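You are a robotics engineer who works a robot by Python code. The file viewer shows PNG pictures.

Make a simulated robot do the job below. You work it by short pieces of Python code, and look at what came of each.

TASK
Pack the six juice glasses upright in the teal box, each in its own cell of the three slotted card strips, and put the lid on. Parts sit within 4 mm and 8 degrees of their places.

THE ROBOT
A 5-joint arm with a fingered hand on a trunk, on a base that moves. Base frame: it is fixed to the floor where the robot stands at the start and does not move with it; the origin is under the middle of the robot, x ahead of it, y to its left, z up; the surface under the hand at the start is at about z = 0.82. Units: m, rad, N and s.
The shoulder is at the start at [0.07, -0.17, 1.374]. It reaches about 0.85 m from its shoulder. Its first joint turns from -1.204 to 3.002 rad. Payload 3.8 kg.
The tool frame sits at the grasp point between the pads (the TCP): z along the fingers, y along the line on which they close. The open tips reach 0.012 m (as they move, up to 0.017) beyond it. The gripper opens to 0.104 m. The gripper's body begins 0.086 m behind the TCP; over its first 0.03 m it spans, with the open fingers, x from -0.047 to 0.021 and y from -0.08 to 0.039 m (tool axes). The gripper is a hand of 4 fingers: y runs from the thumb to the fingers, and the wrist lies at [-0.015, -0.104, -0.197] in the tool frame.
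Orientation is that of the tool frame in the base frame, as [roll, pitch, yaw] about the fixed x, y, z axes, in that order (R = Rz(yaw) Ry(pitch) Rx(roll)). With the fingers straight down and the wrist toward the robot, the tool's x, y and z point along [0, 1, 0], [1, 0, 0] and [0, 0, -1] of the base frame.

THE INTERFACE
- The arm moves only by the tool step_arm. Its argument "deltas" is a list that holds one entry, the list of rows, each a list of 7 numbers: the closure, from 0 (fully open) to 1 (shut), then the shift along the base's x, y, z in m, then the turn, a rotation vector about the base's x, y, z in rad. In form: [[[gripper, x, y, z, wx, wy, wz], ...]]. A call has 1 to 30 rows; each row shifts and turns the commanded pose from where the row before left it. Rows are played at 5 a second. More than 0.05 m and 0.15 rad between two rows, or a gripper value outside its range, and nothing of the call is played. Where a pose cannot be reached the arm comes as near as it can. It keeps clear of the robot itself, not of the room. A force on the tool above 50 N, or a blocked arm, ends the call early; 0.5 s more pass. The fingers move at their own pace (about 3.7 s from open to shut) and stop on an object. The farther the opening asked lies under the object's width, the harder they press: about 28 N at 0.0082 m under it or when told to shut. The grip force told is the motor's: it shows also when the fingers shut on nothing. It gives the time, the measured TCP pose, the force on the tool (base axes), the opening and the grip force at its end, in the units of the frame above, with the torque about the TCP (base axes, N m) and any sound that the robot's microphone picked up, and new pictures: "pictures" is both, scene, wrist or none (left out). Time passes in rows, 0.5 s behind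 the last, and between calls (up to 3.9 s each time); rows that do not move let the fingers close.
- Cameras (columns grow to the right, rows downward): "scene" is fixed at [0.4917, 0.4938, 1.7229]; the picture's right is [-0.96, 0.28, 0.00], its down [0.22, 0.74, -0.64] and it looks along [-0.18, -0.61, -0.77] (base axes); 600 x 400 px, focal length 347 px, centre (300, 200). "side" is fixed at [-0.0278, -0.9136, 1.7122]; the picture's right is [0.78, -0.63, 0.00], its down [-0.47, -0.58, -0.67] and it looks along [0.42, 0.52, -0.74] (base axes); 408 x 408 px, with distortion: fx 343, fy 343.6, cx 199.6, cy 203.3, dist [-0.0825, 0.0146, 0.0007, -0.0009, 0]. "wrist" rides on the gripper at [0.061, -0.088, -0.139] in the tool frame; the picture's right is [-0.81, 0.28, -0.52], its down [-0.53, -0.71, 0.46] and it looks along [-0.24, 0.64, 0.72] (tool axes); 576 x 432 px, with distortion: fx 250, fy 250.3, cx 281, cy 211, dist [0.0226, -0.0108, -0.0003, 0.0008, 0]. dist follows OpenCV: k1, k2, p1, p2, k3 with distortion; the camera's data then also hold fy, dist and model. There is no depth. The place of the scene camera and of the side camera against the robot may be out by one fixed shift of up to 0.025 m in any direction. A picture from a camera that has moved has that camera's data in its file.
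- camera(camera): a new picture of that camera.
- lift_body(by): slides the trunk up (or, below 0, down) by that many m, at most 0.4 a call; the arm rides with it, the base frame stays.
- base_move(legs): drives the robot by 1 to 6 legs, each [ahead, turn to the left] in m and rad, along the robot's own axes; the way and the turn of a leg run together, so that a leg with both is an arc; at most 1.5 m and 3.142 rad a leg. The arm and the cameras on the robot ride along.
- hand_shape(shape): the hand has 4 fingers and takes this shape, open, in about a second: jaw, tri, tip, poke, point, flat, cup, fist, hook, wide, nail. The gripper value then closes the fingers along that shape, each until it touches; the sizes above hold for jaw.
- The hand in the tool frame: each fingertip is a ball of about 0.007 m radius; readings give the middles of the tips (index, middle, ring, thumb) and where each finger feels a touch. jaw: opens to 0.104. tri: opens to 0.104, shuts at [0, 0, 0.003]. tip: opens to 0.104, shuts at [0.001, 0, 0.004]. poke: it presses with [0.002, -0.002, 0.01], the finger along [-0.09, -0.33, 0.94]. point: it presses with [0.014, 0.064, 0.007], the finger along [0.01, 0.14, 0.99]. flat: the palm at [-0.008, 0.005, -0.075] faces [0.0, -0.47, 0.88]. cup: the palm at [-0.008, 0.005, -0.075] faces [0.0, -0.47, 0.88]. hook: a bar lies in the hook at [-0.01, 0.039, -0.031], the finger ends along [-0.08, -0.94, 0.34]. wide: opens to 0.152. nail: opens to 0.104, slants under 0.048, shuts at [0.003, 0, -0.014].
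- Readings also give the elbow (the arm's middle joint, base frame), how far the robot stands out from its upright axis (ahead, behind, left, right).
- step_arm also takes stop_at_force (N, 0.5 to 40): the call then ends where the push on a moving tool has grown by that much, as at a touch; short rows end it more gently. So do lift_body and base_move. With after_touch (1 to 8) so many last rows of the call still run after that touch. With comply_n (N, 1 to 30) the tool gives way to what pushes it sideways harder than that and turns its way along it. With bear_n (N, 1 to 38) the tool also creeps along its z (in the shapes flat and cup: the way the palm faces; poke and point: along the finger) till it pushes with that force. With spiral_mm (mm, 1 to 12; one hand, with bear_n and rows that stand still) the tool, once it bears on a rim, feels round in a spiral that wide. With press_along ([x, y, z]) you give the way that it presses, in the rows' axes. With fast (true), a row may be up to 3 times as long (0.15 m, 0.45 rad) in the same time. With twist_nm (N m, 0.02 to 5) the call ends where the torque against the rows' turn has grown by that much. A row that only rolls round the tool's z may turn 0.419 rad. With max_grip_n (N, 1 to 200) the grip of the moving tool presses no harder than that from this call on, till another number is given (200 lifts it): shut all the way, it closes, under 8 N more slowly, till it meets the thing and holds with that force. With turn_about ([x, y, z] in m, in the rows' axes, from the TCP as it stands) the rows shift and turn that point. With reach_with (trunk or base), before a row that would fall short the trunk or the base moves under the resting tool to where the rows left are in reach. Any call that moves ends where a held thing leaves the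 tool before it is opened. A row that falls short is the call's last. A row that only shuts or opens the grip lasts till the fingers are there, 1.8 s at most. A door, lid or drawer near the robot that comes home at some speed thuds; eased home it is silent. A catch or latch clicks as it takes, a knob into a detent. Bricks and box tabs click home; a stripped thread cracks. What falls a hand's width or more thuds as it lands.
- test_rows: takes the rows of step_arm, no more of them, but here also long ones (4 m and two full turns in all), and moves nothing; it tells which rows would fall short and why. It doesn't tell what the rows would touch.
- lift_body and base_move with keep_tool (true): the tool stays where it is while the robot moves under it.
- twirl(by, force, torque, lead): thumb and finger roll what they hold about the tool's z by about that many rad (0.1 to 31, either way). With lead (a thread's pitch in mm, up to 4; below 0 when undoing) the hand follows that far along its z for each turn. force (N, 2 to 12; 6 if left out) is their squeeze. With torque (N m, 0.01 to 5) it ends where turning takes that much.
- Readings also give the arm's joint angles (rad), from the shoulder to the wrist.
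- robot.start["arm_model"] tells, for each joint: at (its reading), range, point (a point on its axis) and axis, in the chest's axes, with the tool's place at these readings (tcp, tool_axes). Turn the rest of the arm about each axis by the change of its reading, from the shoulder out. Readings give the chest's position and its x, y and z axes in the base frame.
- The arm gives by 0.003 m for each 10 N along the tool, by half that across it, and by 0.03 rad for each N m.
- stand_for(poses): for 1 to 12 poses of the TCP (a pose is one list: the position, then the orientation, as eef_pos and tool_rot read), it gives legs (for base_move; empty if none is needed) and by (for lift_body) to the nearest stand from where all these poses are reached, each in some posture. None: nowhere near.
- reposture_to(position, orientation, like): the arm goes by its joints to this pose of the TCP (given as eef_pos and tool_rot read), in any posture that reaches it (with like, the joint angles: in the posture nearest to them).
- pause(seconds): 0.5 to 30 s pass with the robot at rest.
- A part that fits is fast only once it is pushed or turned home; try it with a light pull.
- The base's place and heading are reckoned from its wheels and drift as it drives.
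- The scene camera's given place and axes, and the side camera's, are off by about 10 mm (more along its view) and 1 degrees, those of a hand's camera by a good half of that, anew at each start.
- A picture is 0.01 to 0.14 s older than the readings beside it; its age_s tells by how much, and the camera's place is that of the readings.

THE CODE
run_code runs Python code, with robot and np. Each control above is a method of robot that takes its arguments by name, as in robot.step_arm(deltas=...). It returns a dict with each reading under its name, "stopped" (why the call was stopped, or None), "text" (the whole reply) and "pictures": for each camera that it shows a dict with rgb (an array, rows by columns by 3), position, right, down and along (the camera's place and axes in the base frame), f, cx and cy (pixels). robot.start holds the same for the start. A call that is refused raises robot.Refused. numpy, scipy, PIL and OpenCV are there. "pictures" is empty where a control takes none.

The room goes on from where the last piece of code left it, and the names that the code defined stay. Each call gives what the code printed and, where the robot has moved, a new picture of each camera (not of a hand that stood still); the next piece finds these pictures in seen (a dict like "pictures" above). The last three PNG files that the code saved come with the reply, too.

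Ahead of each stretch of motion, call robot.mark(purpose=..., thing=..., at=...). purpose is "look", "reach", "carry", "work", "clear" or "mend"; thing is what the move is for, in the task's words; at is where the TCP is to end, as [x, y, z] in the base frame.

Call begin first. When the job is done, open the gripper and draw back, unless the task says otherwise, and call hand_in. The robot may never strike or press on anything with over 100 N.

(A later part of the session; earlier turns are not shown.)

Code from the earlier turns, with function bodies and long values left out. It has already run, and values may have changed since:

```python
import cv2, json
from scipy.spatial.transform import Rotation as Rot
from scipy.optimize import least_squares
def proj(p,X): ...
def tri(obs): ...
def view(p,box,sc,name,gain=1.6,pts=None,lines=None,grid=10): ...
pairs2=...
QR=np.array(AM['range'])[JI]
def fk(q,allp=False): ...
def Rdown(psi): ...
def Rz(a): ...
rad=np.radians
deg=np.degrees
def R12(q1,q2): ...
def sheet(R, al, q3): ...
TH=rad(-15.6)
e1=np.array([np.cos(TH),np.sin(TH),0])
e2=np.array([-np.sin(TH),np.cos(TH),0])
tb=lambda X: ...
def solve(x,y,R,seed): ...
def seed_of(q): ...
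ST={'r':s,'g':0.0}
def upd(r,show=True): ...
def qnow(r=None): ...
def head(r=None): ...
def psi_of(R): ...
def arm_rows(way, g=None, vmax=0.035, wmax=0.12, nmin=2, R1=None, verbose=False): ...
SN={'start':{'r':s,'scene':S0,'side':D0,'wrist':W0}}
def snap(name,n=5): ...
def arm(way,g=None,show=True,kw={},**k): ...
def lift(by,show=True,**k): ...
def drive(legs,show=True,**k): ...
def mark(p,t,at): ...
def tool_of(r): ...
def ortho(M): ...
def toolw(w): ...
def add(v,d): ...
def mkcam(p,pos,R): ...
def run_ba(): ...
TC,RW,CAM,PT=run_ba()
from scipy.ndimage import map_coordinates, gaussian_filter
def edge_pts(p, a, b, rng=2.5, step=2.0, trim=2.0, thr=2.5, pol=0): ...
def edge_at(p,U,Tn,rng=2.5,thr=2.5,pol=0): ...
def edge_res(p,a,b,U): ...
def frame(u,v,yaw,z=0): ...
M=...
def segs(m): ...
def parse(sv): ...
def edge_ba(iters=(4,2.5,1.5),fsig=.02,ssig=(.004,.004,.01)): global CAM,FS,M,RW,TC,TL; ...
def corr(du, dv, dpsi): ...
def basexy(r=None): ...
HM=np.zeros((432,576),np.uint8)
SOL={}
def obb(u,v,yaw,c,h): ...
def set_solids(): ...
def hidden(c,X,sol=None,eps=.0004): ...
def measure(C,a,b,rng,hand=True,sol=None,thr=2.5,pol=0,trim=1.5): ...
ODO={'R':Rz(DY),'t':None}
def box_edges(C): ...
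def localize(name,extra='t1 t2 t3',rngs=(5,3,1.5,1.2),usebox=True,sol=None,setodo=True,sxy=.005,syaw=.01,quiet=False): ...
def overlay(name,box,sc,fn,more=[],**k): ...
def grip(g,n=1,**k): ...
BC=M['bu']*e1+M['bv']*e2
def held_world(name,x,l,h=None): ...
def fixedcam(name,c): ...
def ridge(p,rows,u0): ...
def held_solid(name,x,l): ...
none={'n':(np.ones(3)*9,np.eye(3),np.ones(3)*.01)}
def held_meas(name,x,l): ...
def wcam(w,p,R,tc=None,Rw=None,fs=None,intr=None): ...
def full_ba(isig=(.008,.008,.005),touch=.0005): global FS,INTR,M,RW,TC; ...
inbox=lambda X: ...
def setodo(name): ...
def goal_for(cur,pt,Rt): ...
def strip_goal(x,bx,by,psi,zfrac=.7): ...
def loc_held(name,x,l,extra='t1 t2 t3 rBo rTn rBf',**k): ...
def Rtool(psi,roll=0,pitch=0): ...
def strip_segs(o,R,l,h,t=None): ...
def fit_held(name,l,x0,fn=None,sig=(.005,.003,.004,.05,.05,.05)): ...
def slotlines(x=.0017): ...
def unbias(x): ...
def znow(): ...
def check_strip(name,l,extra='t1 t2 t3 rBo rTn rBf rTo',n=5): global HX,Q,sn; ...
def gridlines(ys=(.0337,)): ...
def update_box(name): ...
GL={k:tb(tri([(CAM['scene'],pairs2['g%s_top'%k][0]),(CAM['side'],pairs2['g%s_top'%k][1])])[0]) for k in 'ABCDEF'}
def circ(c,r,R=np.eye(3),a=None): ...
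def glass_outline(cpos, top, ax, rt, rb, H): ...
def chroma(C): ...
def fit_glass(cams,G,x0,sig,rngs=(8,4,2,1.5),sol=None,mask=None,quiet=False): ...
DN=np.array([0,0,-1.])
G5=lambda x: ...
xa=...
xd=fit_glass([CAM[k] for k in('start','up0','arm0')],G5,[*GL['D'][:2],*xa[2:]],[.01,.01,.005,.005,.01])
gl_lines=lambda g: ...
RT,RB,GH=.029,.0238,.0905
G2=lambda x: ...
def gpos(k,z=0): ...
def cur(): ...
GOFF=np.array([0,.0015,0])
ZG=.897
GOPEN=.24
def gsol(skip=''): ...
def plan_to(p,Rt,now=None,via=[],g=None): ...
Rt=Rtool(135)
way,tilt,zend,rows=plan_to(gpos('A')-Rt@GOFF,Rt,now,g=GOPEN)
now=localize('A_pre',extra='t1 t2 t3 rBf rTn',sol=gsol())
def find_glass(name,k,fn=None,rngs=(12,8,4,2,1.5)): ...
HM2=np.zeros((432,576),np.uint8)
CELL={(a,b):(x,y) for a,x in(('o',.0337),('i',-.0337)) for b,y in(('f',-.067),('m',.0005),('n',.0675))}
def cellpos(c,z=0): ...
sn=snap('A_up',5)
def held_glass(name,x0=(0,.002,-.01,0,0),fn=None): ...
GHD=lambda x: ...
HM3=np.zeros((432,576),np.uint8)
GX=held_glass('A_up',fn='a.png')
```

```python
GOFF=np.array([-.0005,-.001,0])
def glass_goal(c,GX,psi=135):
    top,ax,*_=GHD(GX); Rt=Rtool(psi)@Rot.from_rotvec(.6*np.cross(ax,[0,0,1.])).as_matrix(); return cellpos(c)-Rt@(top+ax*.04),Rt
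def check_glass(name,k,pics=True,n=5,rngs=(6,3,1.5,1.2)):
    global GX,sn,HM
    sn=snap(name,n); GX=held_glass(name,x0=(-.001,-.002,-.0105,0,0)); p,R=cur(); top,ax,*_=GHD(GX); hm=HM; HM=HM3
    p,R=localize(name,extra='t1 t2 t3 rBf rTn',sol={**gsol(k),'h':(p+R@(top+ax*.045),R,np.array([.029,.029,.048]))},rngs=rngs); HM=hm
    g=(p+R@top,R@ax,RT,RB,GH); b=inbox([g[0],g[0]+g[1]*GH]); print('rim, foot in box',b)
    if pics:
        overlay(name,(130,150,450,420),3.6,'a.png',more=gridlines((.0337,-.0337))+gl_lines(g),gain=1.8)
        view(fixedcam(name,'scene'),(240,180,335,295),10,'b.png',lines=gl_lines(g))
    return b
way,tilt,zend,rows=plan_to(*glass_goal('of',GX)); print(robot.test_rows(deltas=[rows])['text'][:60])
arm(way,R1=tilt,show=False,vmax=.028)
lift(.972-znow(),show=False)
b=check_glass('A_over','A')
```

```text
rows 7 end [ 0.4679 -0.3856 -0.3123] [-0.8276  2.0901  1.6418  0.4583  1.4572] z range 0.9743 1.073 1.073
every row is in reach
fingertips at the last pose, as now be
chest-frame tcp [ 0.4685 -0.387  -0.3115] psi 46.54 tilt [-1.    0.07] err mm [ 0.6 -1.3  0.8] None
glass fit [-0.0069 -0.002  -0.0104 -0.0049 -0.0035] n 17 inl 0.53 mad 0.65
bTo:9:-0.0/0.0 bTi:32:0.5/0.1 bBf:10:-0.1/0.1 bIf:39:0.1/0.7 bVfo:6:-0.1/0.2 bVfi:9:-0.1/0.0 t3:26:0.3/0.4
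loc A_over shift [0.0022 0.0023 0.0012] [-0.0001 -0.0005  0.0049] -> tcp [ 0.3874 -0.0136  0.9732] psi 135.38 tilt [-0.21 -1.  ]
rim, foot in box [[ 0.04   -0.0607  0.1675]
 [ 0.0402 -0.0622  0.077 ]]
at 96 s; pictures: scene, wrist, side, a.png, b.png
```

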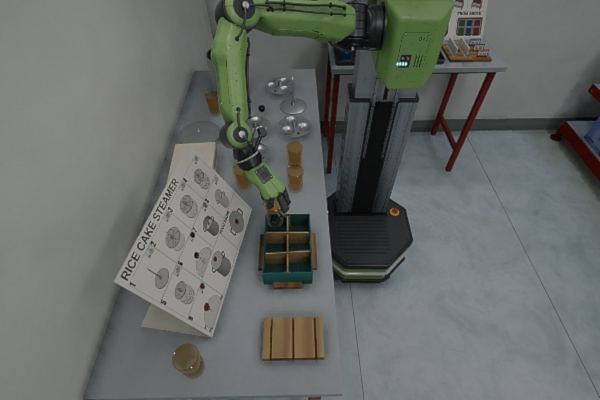

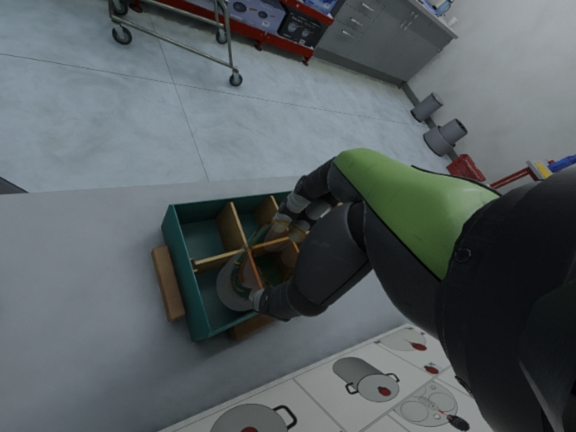

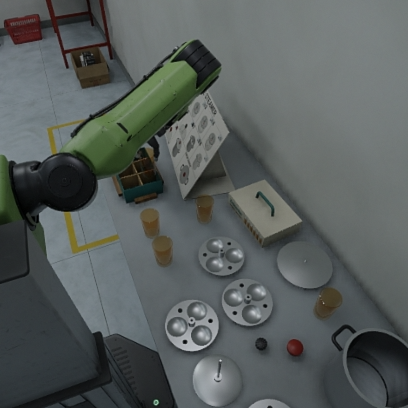

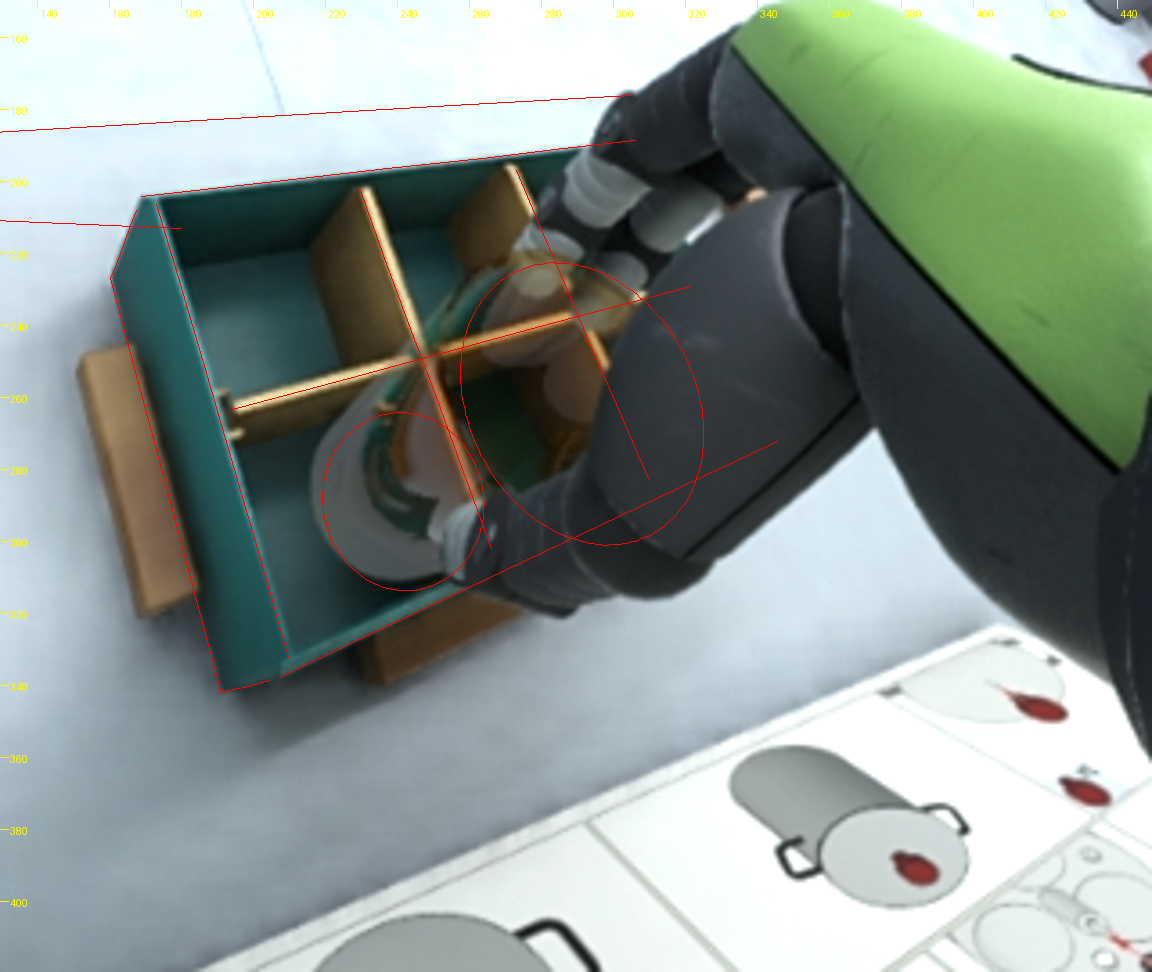

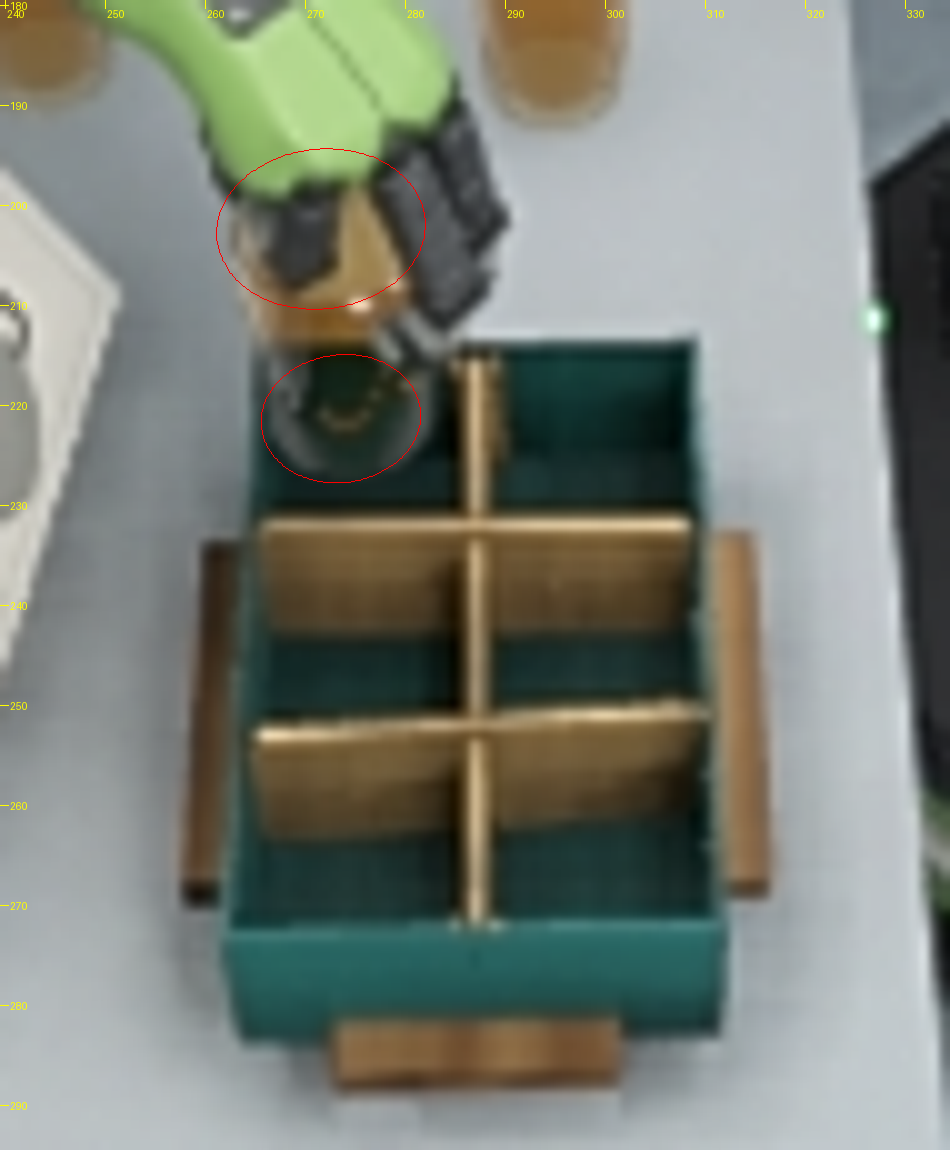

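```python
GX=held_glass('A_up')
def check_glass(name,k,pics=True,n=5,rngs=(6,3,1.5,1.2),resnap=True):
    global sn,HM
    sn=snap(name,n) if resnap else SN[name]; p,R=cur(); top,ax,*_=GHD(GX); hm=HM; HM=HM3
    p,R=localize(name,extra='t1 t2 t3 rBf rTn',sol={**gsol(k),'h':(p+R@(top+ax*.045),R,np.array([.029,.029,.048]))},rngs=rngs); HM=hm
    g=(p+R@top,R@ax,RT,RB,GH); b=inbox([g[0],g[0]+g[1]*GH]); print('rim, foot in box',b)
    if pics:
        overlay(name,(130,150,450,420),3.2,'a.png',more=gridlines((.0337,-.0337))+gl_lines(g),gain=1.8)
        view(fixedcam(name,'scene'),(240,180,335,295),8,'b.png',lines=gl_lines(g))
    return b
check_glass('A_over','A',pics=False,resnap=False)
way,tilt,zend,rows=plan_to(*glass_goal('of',GX),now=TL['A_over'])
arm(way,R1=tilt,show=False,nmin=1)
lift(.895-znow(),stop_at_force=5)
b=check_glass('A_home','A')
```

```text
glass fit [-0.001  -0.0025 -0.0104 -0.0233  0.0165] n 31 inl 1.0 mad 0.1
bTo:10:-0.0/0.1 bTi:32:0.5/0.1 bBf:10:-0.1/0.1 bIf:38:-0.4/0.7 bVfo:6:-0.1/0.2 bVfi:9:-0.2/0.0 t3:26:0.3/0.4
loc A_over shift [0.     0.     0.0012] [-0.0001 -0.0005  0.0002] -> tcp [ 0.3874 -0.0136  0.9732] psi 135.39 tilt [-0.21 -1.  ]
rim, foot in box [[ 0.0361 -0.0652  0.1676]
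 [ 0.0362 -0.0642  0.0771]]
rows 2 end [ 0.4666 -0.3849 -0.3147] [-0.8294  2.0854  1.6503  0.4441  1.4555] z range 0.9697 0.9733 0.9697
chest-frame tcp [ 0.4665 -0.3837 -0.315 ] psi 45.92 tilt [-0.99  0.04] err mm [-0.1  1.1 -0.2] None
{'stopped': 'the force on the tool changed by as much as was asked; the commanded pose is now the measured one', 'clock': 101.1, 'eef_pos': [0.3691, -0.114, 0.9028], 'tool_rot': [-3.132, -0.014, -2.626], 'force': [-0.4, 0.0, -2.3], 'wrist_torque': [-0.01, 0.01, 0.02], 'opening': 0.0469, 'finger_force': 11.7, 'fingertips': [[0.0099, 0.0296, 0.0048], [-0.0094, 0.0302, 0.0041], [-0.0246, -0.0051, -0.0658], [0.0005, -0.0354, 0.0032]], 'touch': [[0.0081, 0.0247, 0.0043], [-0.0066, 0.0263, 0.0042], None, [0.0005, -0.0297, 0.003]], 'joint angles': [-0.827, 2.084, 0.0, 1.655, 0.0, 0.443, 1.459], 'robot x, y, heading': [-0.1326, -0.4548, 1.285], 'chest position': [-0.1312, -0.453, 1.2172]}
bTo:4:-0.1/0.1 bTi:33:0.3/0.2 bBf:12:-0.2/0.1 bIf:34:-0.0/0.9 bVfo:6:0.1/0.2 bVfi:14:-0.1/0.1 t3:29:0.3/0.2
loc A_home shift [ 0.0001 -0.0011  0.0007] [-0.0002 -0.0006 -0.0025] -> tcp [ 0.3849 -0.0171  0.9029] psi 134.64 tilt [-0.22 -1.01]
rim, foot in box [[ 0.0336 -0.0687  0.0973]
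 [ 0.0337 -0.0678  0.0068]]
at 101 s; pictures: scene, wrist, side, a.png, b.png
```

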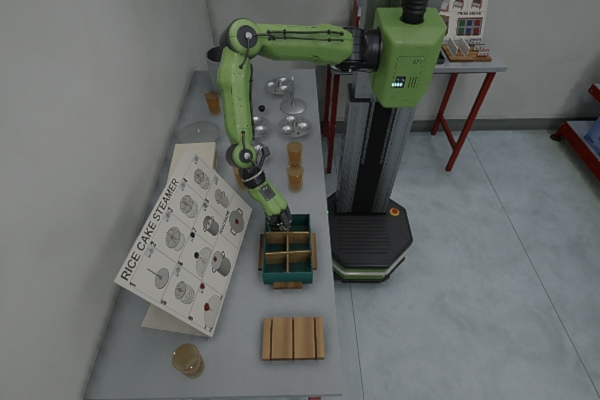

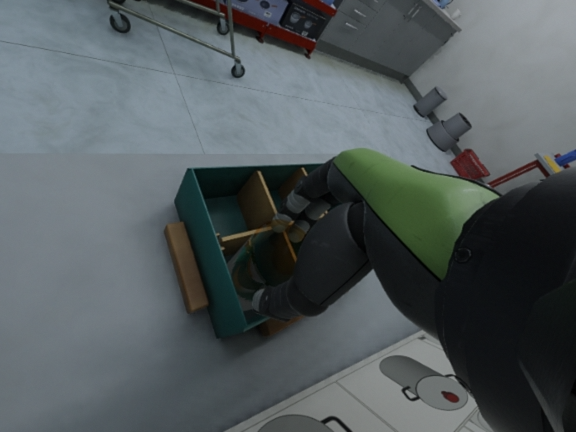

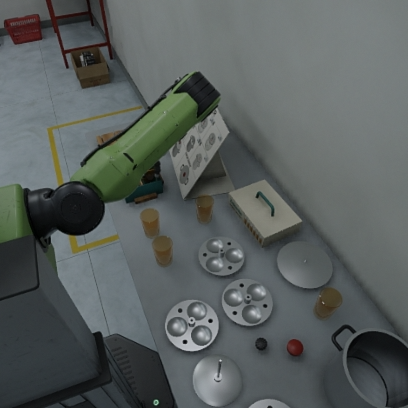

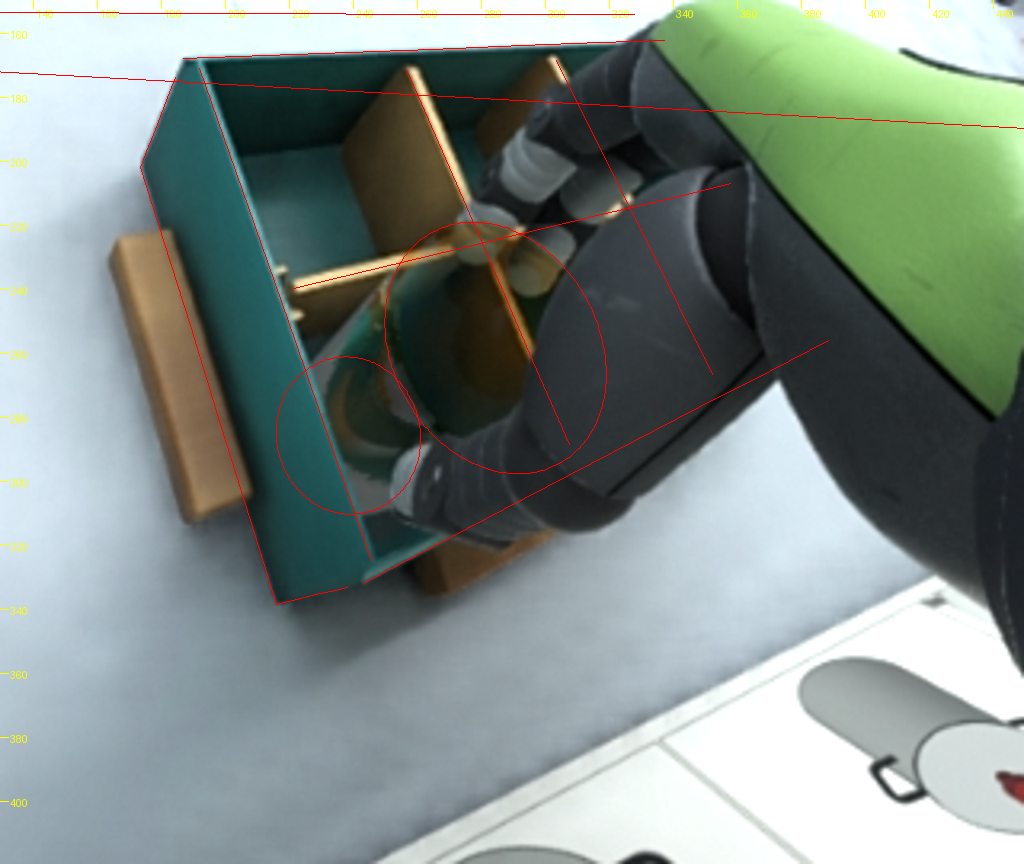

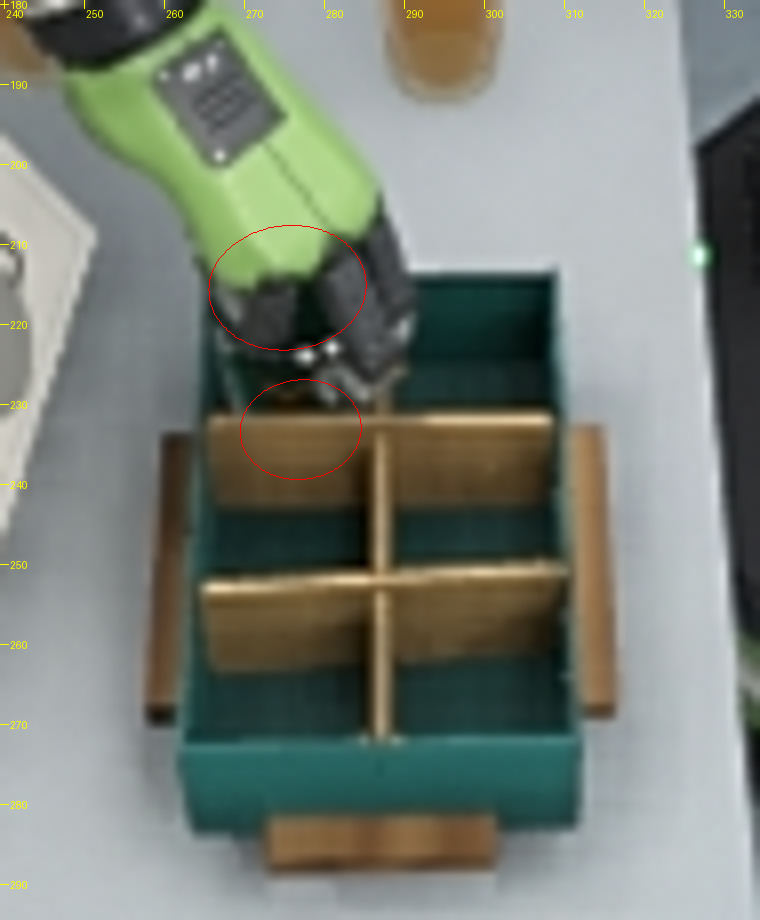

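```python
def base_now():
    b=ODO['R']@np.r_[basexy(),0]+ODO['t']; h=head()+np.arctan2(ODO['R'][1,0],ODO['R'][0,0]); return b,h
def chest_xy(p): b,h=base_now(); return (Rz(-h)@(p-b))[:2]
def dz_at(x,y,psi):
    R=Rdown(rad(psi)); best=None
    for sd in([-2,2],[-1.4,1.8],[-.8,1.6],[-1.5,1.]):
        P,Qq,_,e=solve(x,y,R,np.array(sd,float))
        if e<1e-4 and np.all(Qq>QR[:,0]) and np.all(Qq<QR[:,1]) and (best is None or -P[2]>best[0]): best=(-P[2],Qq)
    return best
def release(k,c,n,nextpose,g=.32,zarr=.940):
    mark('clear','juice glass %d'%n,cellpos(c,.95)); ST['g']=g; upd(robot.step_arm(deltas=[[[g,0,0,0,0,0,0]]]),False); print('open',ST['r']['opening'],ST['r'].get('touch'),ST['r']['force'])
    GL[k][:2]=tb(cellpos(c))[:2]
    up=max(.955-znow(),zarr+dz_at(*nextpose)[0]-ST['r']['chest position'][2]); lift(up,show=False); print('up',up,ST['r']['force'],ST['r'].get('touch'))
def drive_to(p,x):
    d=chest_xy(p)[0]-x; drive([(d/1.025,0)],show=False); print('drove',round(d,3),ST['r']['stopped'],tb(base_now()[0]),deg(base_now()[1]-TH).round(1))
def approach(k,psi=135,zmin=.928,via=[]):
    global sn
    Rt=Rtool(psi); way,tilt,zend,rows=plan_to(gpos(k)-Rt@GOFF,Rt,g=GOPEN,via=via); assert zend>zmin,zend
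    arm(way,R1=tilt,g=GOPEN,show=False); sn=snap(k+'_pre',5); TL[k+'_pre']=cur(); CAM[k+'_pre']=wcam(sn['wrist'],*cur())
    g0=gpos(k); d=find_glass(k+'_pre',k,'a.png'); return d
x=fit_glass([CAM['arm0'],CAM['A_pre']],G2,[*GL['B'][:2],0],[.01,.01,.002],mask=HM2); GL['B'][:2]=x[:2]
x=fit_glass([CAM['arm0']],G2,[*GL['C'][:2],0],[.01,.01,.002]); GL['C'][:2]=x[:2]
release('A','of',1,(.39,-.335,46))
mark('reach','juice glass 2',gpos('B',ZG))
drive_to(gpos('B'),.39); d=approach('B')
```

```text
glass fit [ 0.3291 -0.2143  0.0012] n 116 inl 0.51 mad 0.65
glass fit [ 0.3314 -0.328   0.0023] n 78 inl 0.97 mad 0.15
open 0.0718 None [0.0, 0.0, -0.1]
up 0.10644992793539587 [0.3, 0.9, -0.5] None
drove -0.127 None [-0.0157 -0.5905  0.    ] 88.7
rows 5 end [ 0.3885 -0.3316 -0.3834] [-0.9134  1.9152  1.9437  0.1085  1.259 ] z range 0.941 1.009 0.941
chest-frame tcp [ 0.3889 -0.3304 -0.3822] psi 46.53 tilt [0.21 0.11] err mm [0.4 1.2 1.2] None
glass fit [ 0.3322 -0.2109  0.0031] n 47 inl 1.0 mad 0.15
glass rim in tool [-0.0076  0.0013  0.033 ] table offset [0.0032 0.0068]
at 107 s; pictures: scene, wrist, side, a.png
```

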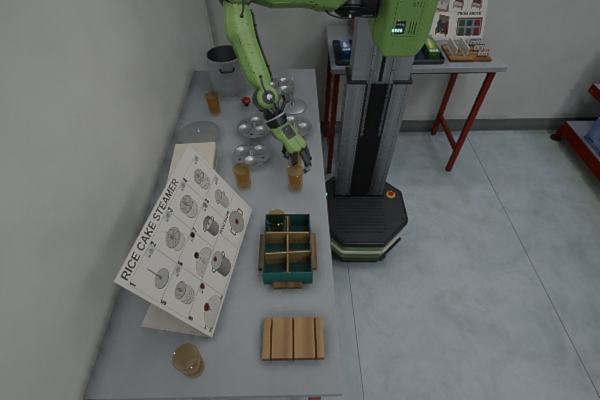

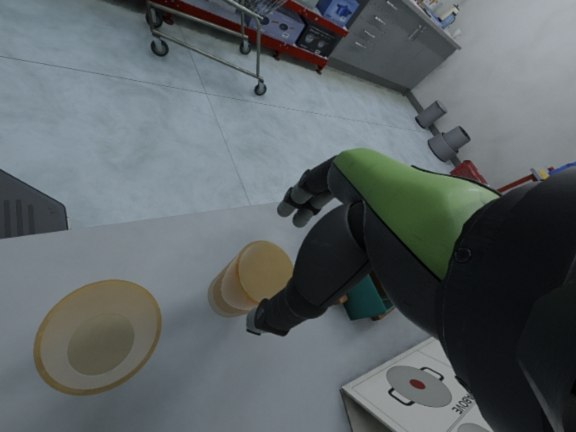

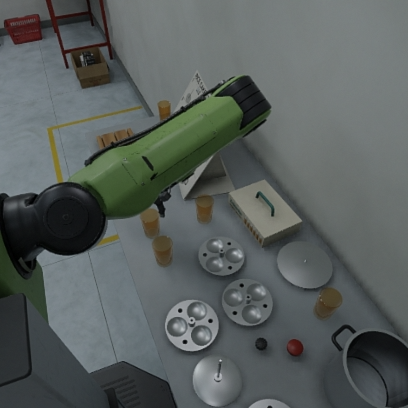

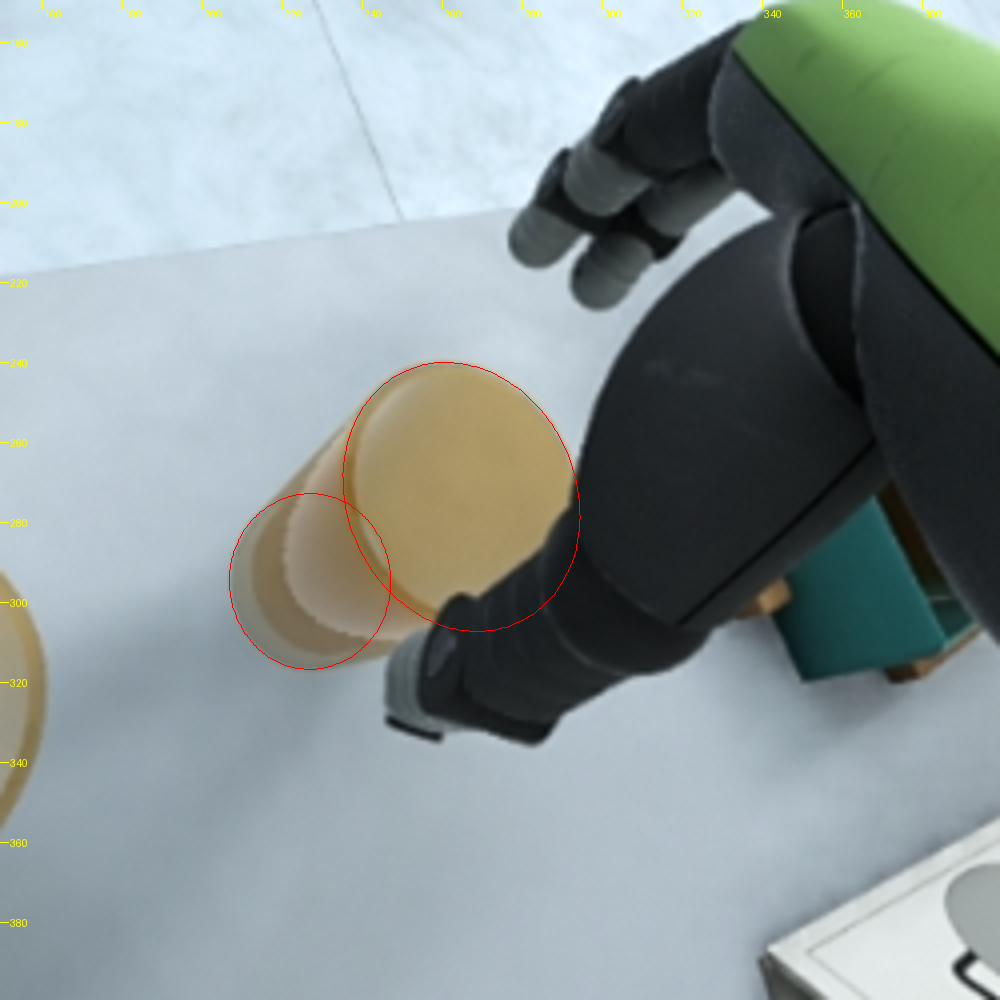

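```python
def centre_on(k,psi=135):
    p,R=TL[k+'_pre']; Rt=Rtool(psi); e=R.T@(gpos(k)-p*[1,1,0]-R@GOFF)
    if abs(e[0])>.0025 or abs(e[1])>.0035:
        way,tilt,zend,rows=plan_to(gpos(k)-Rt@GOFF,Rt,now=(p,R),g=GOPEN); assert zend>.92; arm(way,R1=tilt,show=False,nmin=1)
def take(k,c,n,up=.11):
    global GX,ZPICK
    lift(.899-znow(),show=False); print('down',ST['r']['force'],ST['r'].get('touch'))
    ST['g']=.62; upd(robot.step_arm(deltas=[[[.62,0,0,0,0,0,0]]],max_grip_n=12),False); r=ST['r']; ZPICK=znow(); print('grip',r['opening'],r['finger_force'],r.get('touch'),r['force'],ZPICK)
    assert sum(t is not None for t in r['touch'])==3 and r['opening']>.043
    mark('carry','juice glass %d'%n,cellpos(c,.903)); lift(up,show=False); snap(k+'_up',4); print(ST['r']['stopped'],ST['r']['opening'],ST['r'].get('touch'))
    GX=held_glass(k+'_up',x0=(-.001,-.002,-.0105,0,0),fn='c.png')
centre_on('B'); take('B','if',2)
drive_to(cellpos('if'),.385)
b=check_glass('B_box','B',rngs=(8,5,3,1.5,1.2))
```

```text
rows 2 end [ 0.3957 -0.3334 -0.378 ] [-0.9052  1.9392  1.9296  0.1252  1.2834] z range 0.9418 0.9462 0.9462
chest-frame tcp [ 0.396  -0.3341 -0.3782] psi 46.06 tilt [ 0.18 -0.27] err mm [ 0.3 -0.7 -0.2] None
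down [-0.4, -0.6, 0.7] None
grip 0.0474 12.0 [[0.007, 0.0256, 0.0034], [-0.0084, 0.0251, 0.0042], None, [-0.0005, -0.0292, 0.0029]] [-0.7, 0.3, -0.1] 0.8988249694417897
None 0.0471 [[0.007, 0.0248, 0.0037], [-0.008, 0.0261, 0.0035], None, [0.0005, -0.03, 0.0023]]
glass fit [ 0.0001 -0.0025 -0.0115 -0.0092  0.0116] n 32 inl 1.0 mad 0.11
drove 0.196 None [-0.0074 -0.401   0.    ] 88.7
bTo:22:-0.2/0.3 bTi:4:0.2/0.2 bTn:2:-0.2/0.0 bBf:11:0.1/0.1 bIf:40:0.0/0.7 bVfo:7:0.0/0.0 bVfi:6:0.0/0.0 t3:26:0.1/0.1
loc B_box shift [-0.0001  0.0019 -0.0005] [-0.0002 -0.0004 -0.0013] -> tcp [ 0.3339 -0.013   1.0064] psi 134.76 tilt [ 0.05 -0.39]
rim, foot in box [[-0.0182 -0.0653  0.2018]
 [-0.0182 -0.0646  0.1114]]
at 113 s; pictures: scene, wrist, side, c.png, a.png, b.png
```

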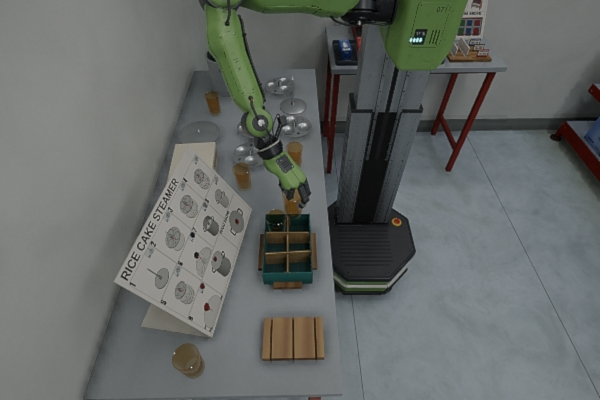

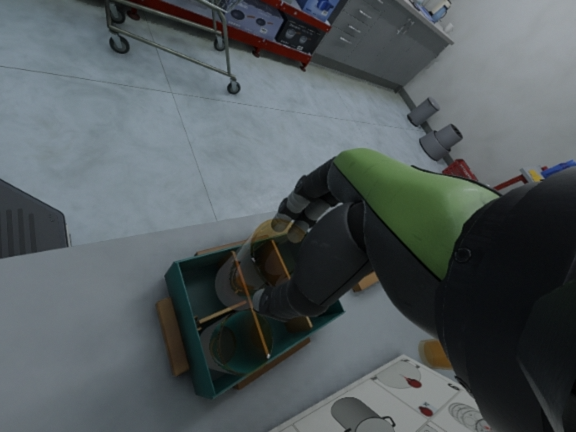

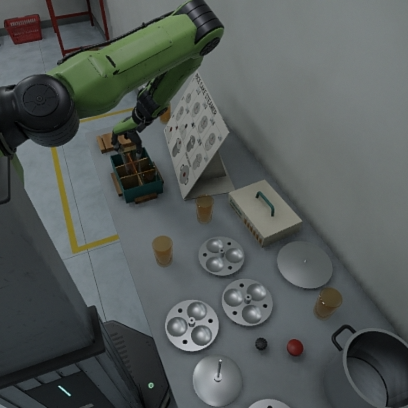

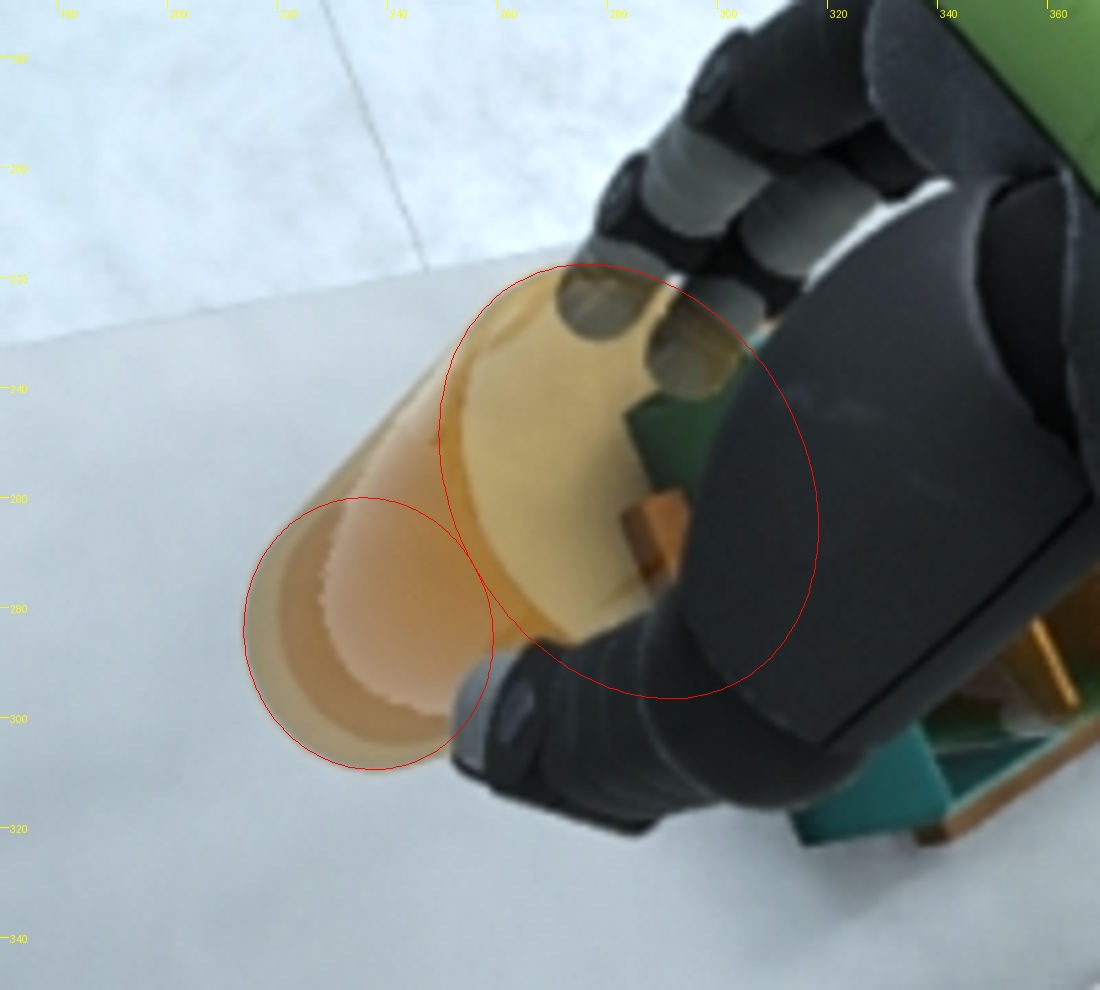

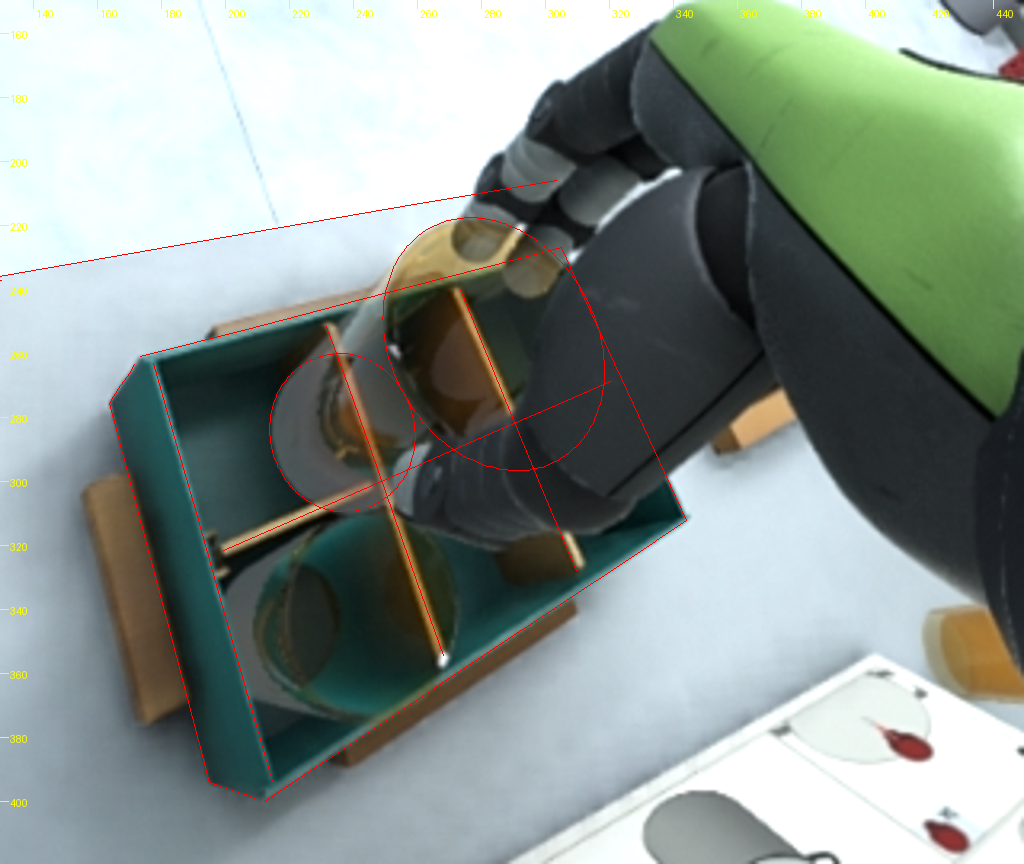

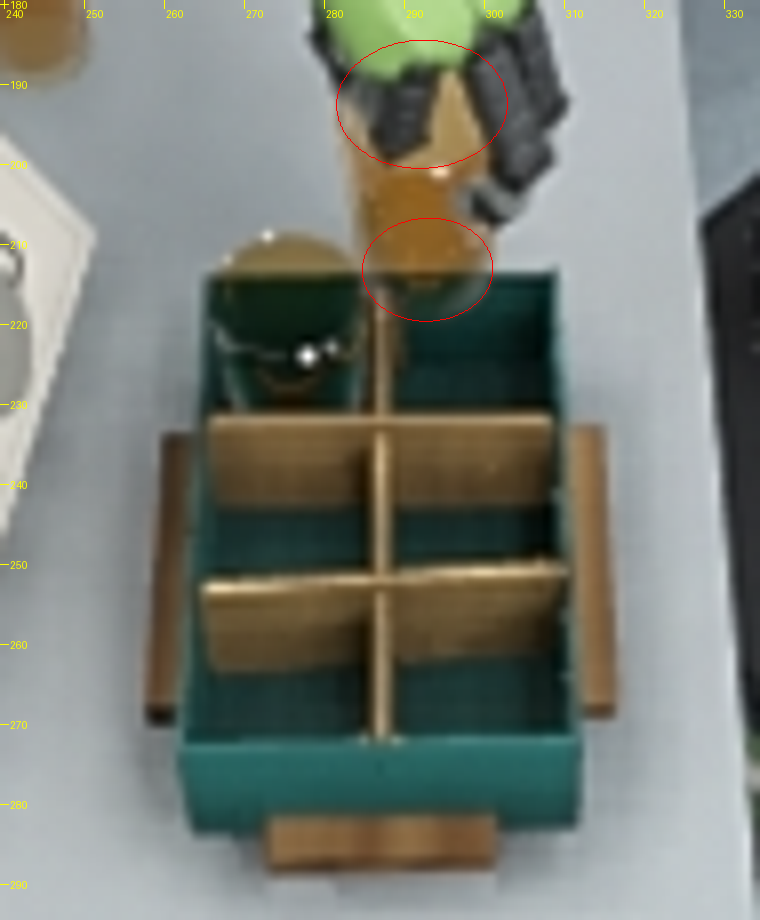

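```python
def put(k,c,psi=135,zmin=.995):
    way,tilt,zend,rows=plan_to(*glass_goal(c,GX,psi),now=TL[k+'_box']); assert zend>zmin,zend
    arm(way,R1=tilt,show=False,vmax=.028)
    b=check_glass(k+'_over',k,rngs=(3,1.5,1.2)); e=b[:,:2].mean(0)-CELL[tuple(c)]; print('off cell',e)
    assert np.abs(e).max()<.008
    if np.linalg.norm(e)>.0025:
        way,tilt,zend,rows=plan_to(*glass_goal(c,GX,psi),now=TL[k+'_over']); arm(way,R1=tilt,show=False,nmin=1)
    assert sum(t is not None for t in ST['r']['touch'])==3
    lift(.93-znow(),show=False); print('entry',ST['r']['force'],ST['r']['stopped']); assert np.linalg.norm(ST['r']['force'])<5
    lift(ZPICK-.002-znow(),stop_at_force=4,show=False); print('set',ST['r']['stopped'],ST['r']['force'],znow()-ZPICK)
    b=check_glass(k+'_home',k,rngs=(3,1.5,1.2),n=3); assert abs(znow()-ZPICK-.003)<.004
def look_glass(k,name):
    sn=snap(name,5); TL[name]=cur(); CAM[name]=wcam(sn['wrist'],*cur()); g0=GL[k].copy(); find_glass(name,k,'c.png')
    if np.linalg.norm(GL[k]-g0)>.02: GL[k]=g0; print('fit rejected')
put('B','if')
release('B','if',2,(.325,-.345,46))
mark('reach','juice glass 3',gpos('C',ZG))
drive_to(gpos('C'),.325); look_glass('C','C_hi'); d=approach('C')
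```

```text
rows 2 end [ 0.3931 -0.3186 -0.3737] [-0.8985  1.9578  1.9812  0.0775  1.3032] z range 1.0082 1.013 1.013
chest-frame tcp [ 0.393  -0.3188 -0.3738] psi 46.1 tilt [-0.09 -0.08] err mm [-0.1 -0.3 -0.1] None
bTo:19:-0.2/0.4 bTi:7:0.1/0.1 bTn:7:-0.1/0.0 bBf:11:0.1/0.1 bIf:40:0.6/0.7 bVfo:7:0.0/0.1 bVfi:6:0.1/0.1 t3:25:0.1/0.2
loc B_over shift [-0.0008 -0.0002 -0.0007] [-0.0002 -0.0001 -0.001 ] -> tcp [ 0.3181 -0.0201  1.0135] psi 134.73 tilt [0.   0.02]
rim, foot in box [[-0.034  -0.0724  0.2089]
 [-0.0341 -0.0711  0.1184]]
off cell [-0.0004 -0.0047]
rows 2 end [ 0.3981 -0.319  -0.3695] [-0.8929  1.9793  1.9713  0.0916  1.3287] z range 1.0139 1.0184 1.0184
chest-frame tcp [ 0.399  -0.319  -0.3683] psi 46.67 tilt [-0.45 -0.15] err mm [0.9 0.  1.2] None
entry [0.0, -0.2, -1.5] None
set the force on the tool changed by as much as was asked; the commanded pose is now the measured one [-0.4, -1.0, 1.3] 0.003027074131949692
bTo:11:-0.0/0.2 bTi:7:0.4/0.6 bBf:11:0.5/0.3 bIf:36:-0.7/0.7 bVfo:2:0.7/0.1 bVfi:11:-0.1/0.1 t3:25:0.1/0.2
loc B_home shift [ 0.0012 -0.0017 -0.0004] [ 0.0008 -0.0007 -0.0019] -> tcp [ 0.3187 -0.0152  0.9017] psi 135.12 tilt [ 0.15 -0.6 ]
rim, foot in box [[-0.0334 -0.0674  0.0971]
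 [-0.0334 -0.0671  0.0066]]
open 0.071 None [0.0, 0.3, -0.1]
up 0.10550508531742242 [0.4, 0.2, 0.7] None
drove -0.244 None [-0.0172 -0.6386  0.    ] 88.3
glass fit [ 0.3311 -0.3261  0.0021] n 40 inl 1.0 mad 0.11
glass rim in tool [ 0.0374 -0.0624  0.099 ] table offset [ 0.0168 -0.0712]
rows 4 end [ 0.3281 -0.338  -0.431 ] [-1.0121  1.7398  1.964   0.065   1.0569] z range 0.9454 1.0075 0.9454
chest-frame tcp [ 0.3277 -0.3381 -0.4313] psi 46.6 tilt [ 0.   -0.16] err mm [-0.4 -0.1 -0.2] None
glass fit [ 0.331  -0.3269  0.0017] n 54 inl 1.0 mad 0.14
glass rim in tool [ 0.0003 -0.0008  0.0349] table offset [-0.0006 -0.0005]
at 126 s; pictures: scene, wrist, side, b.png, c.png, a.png
```

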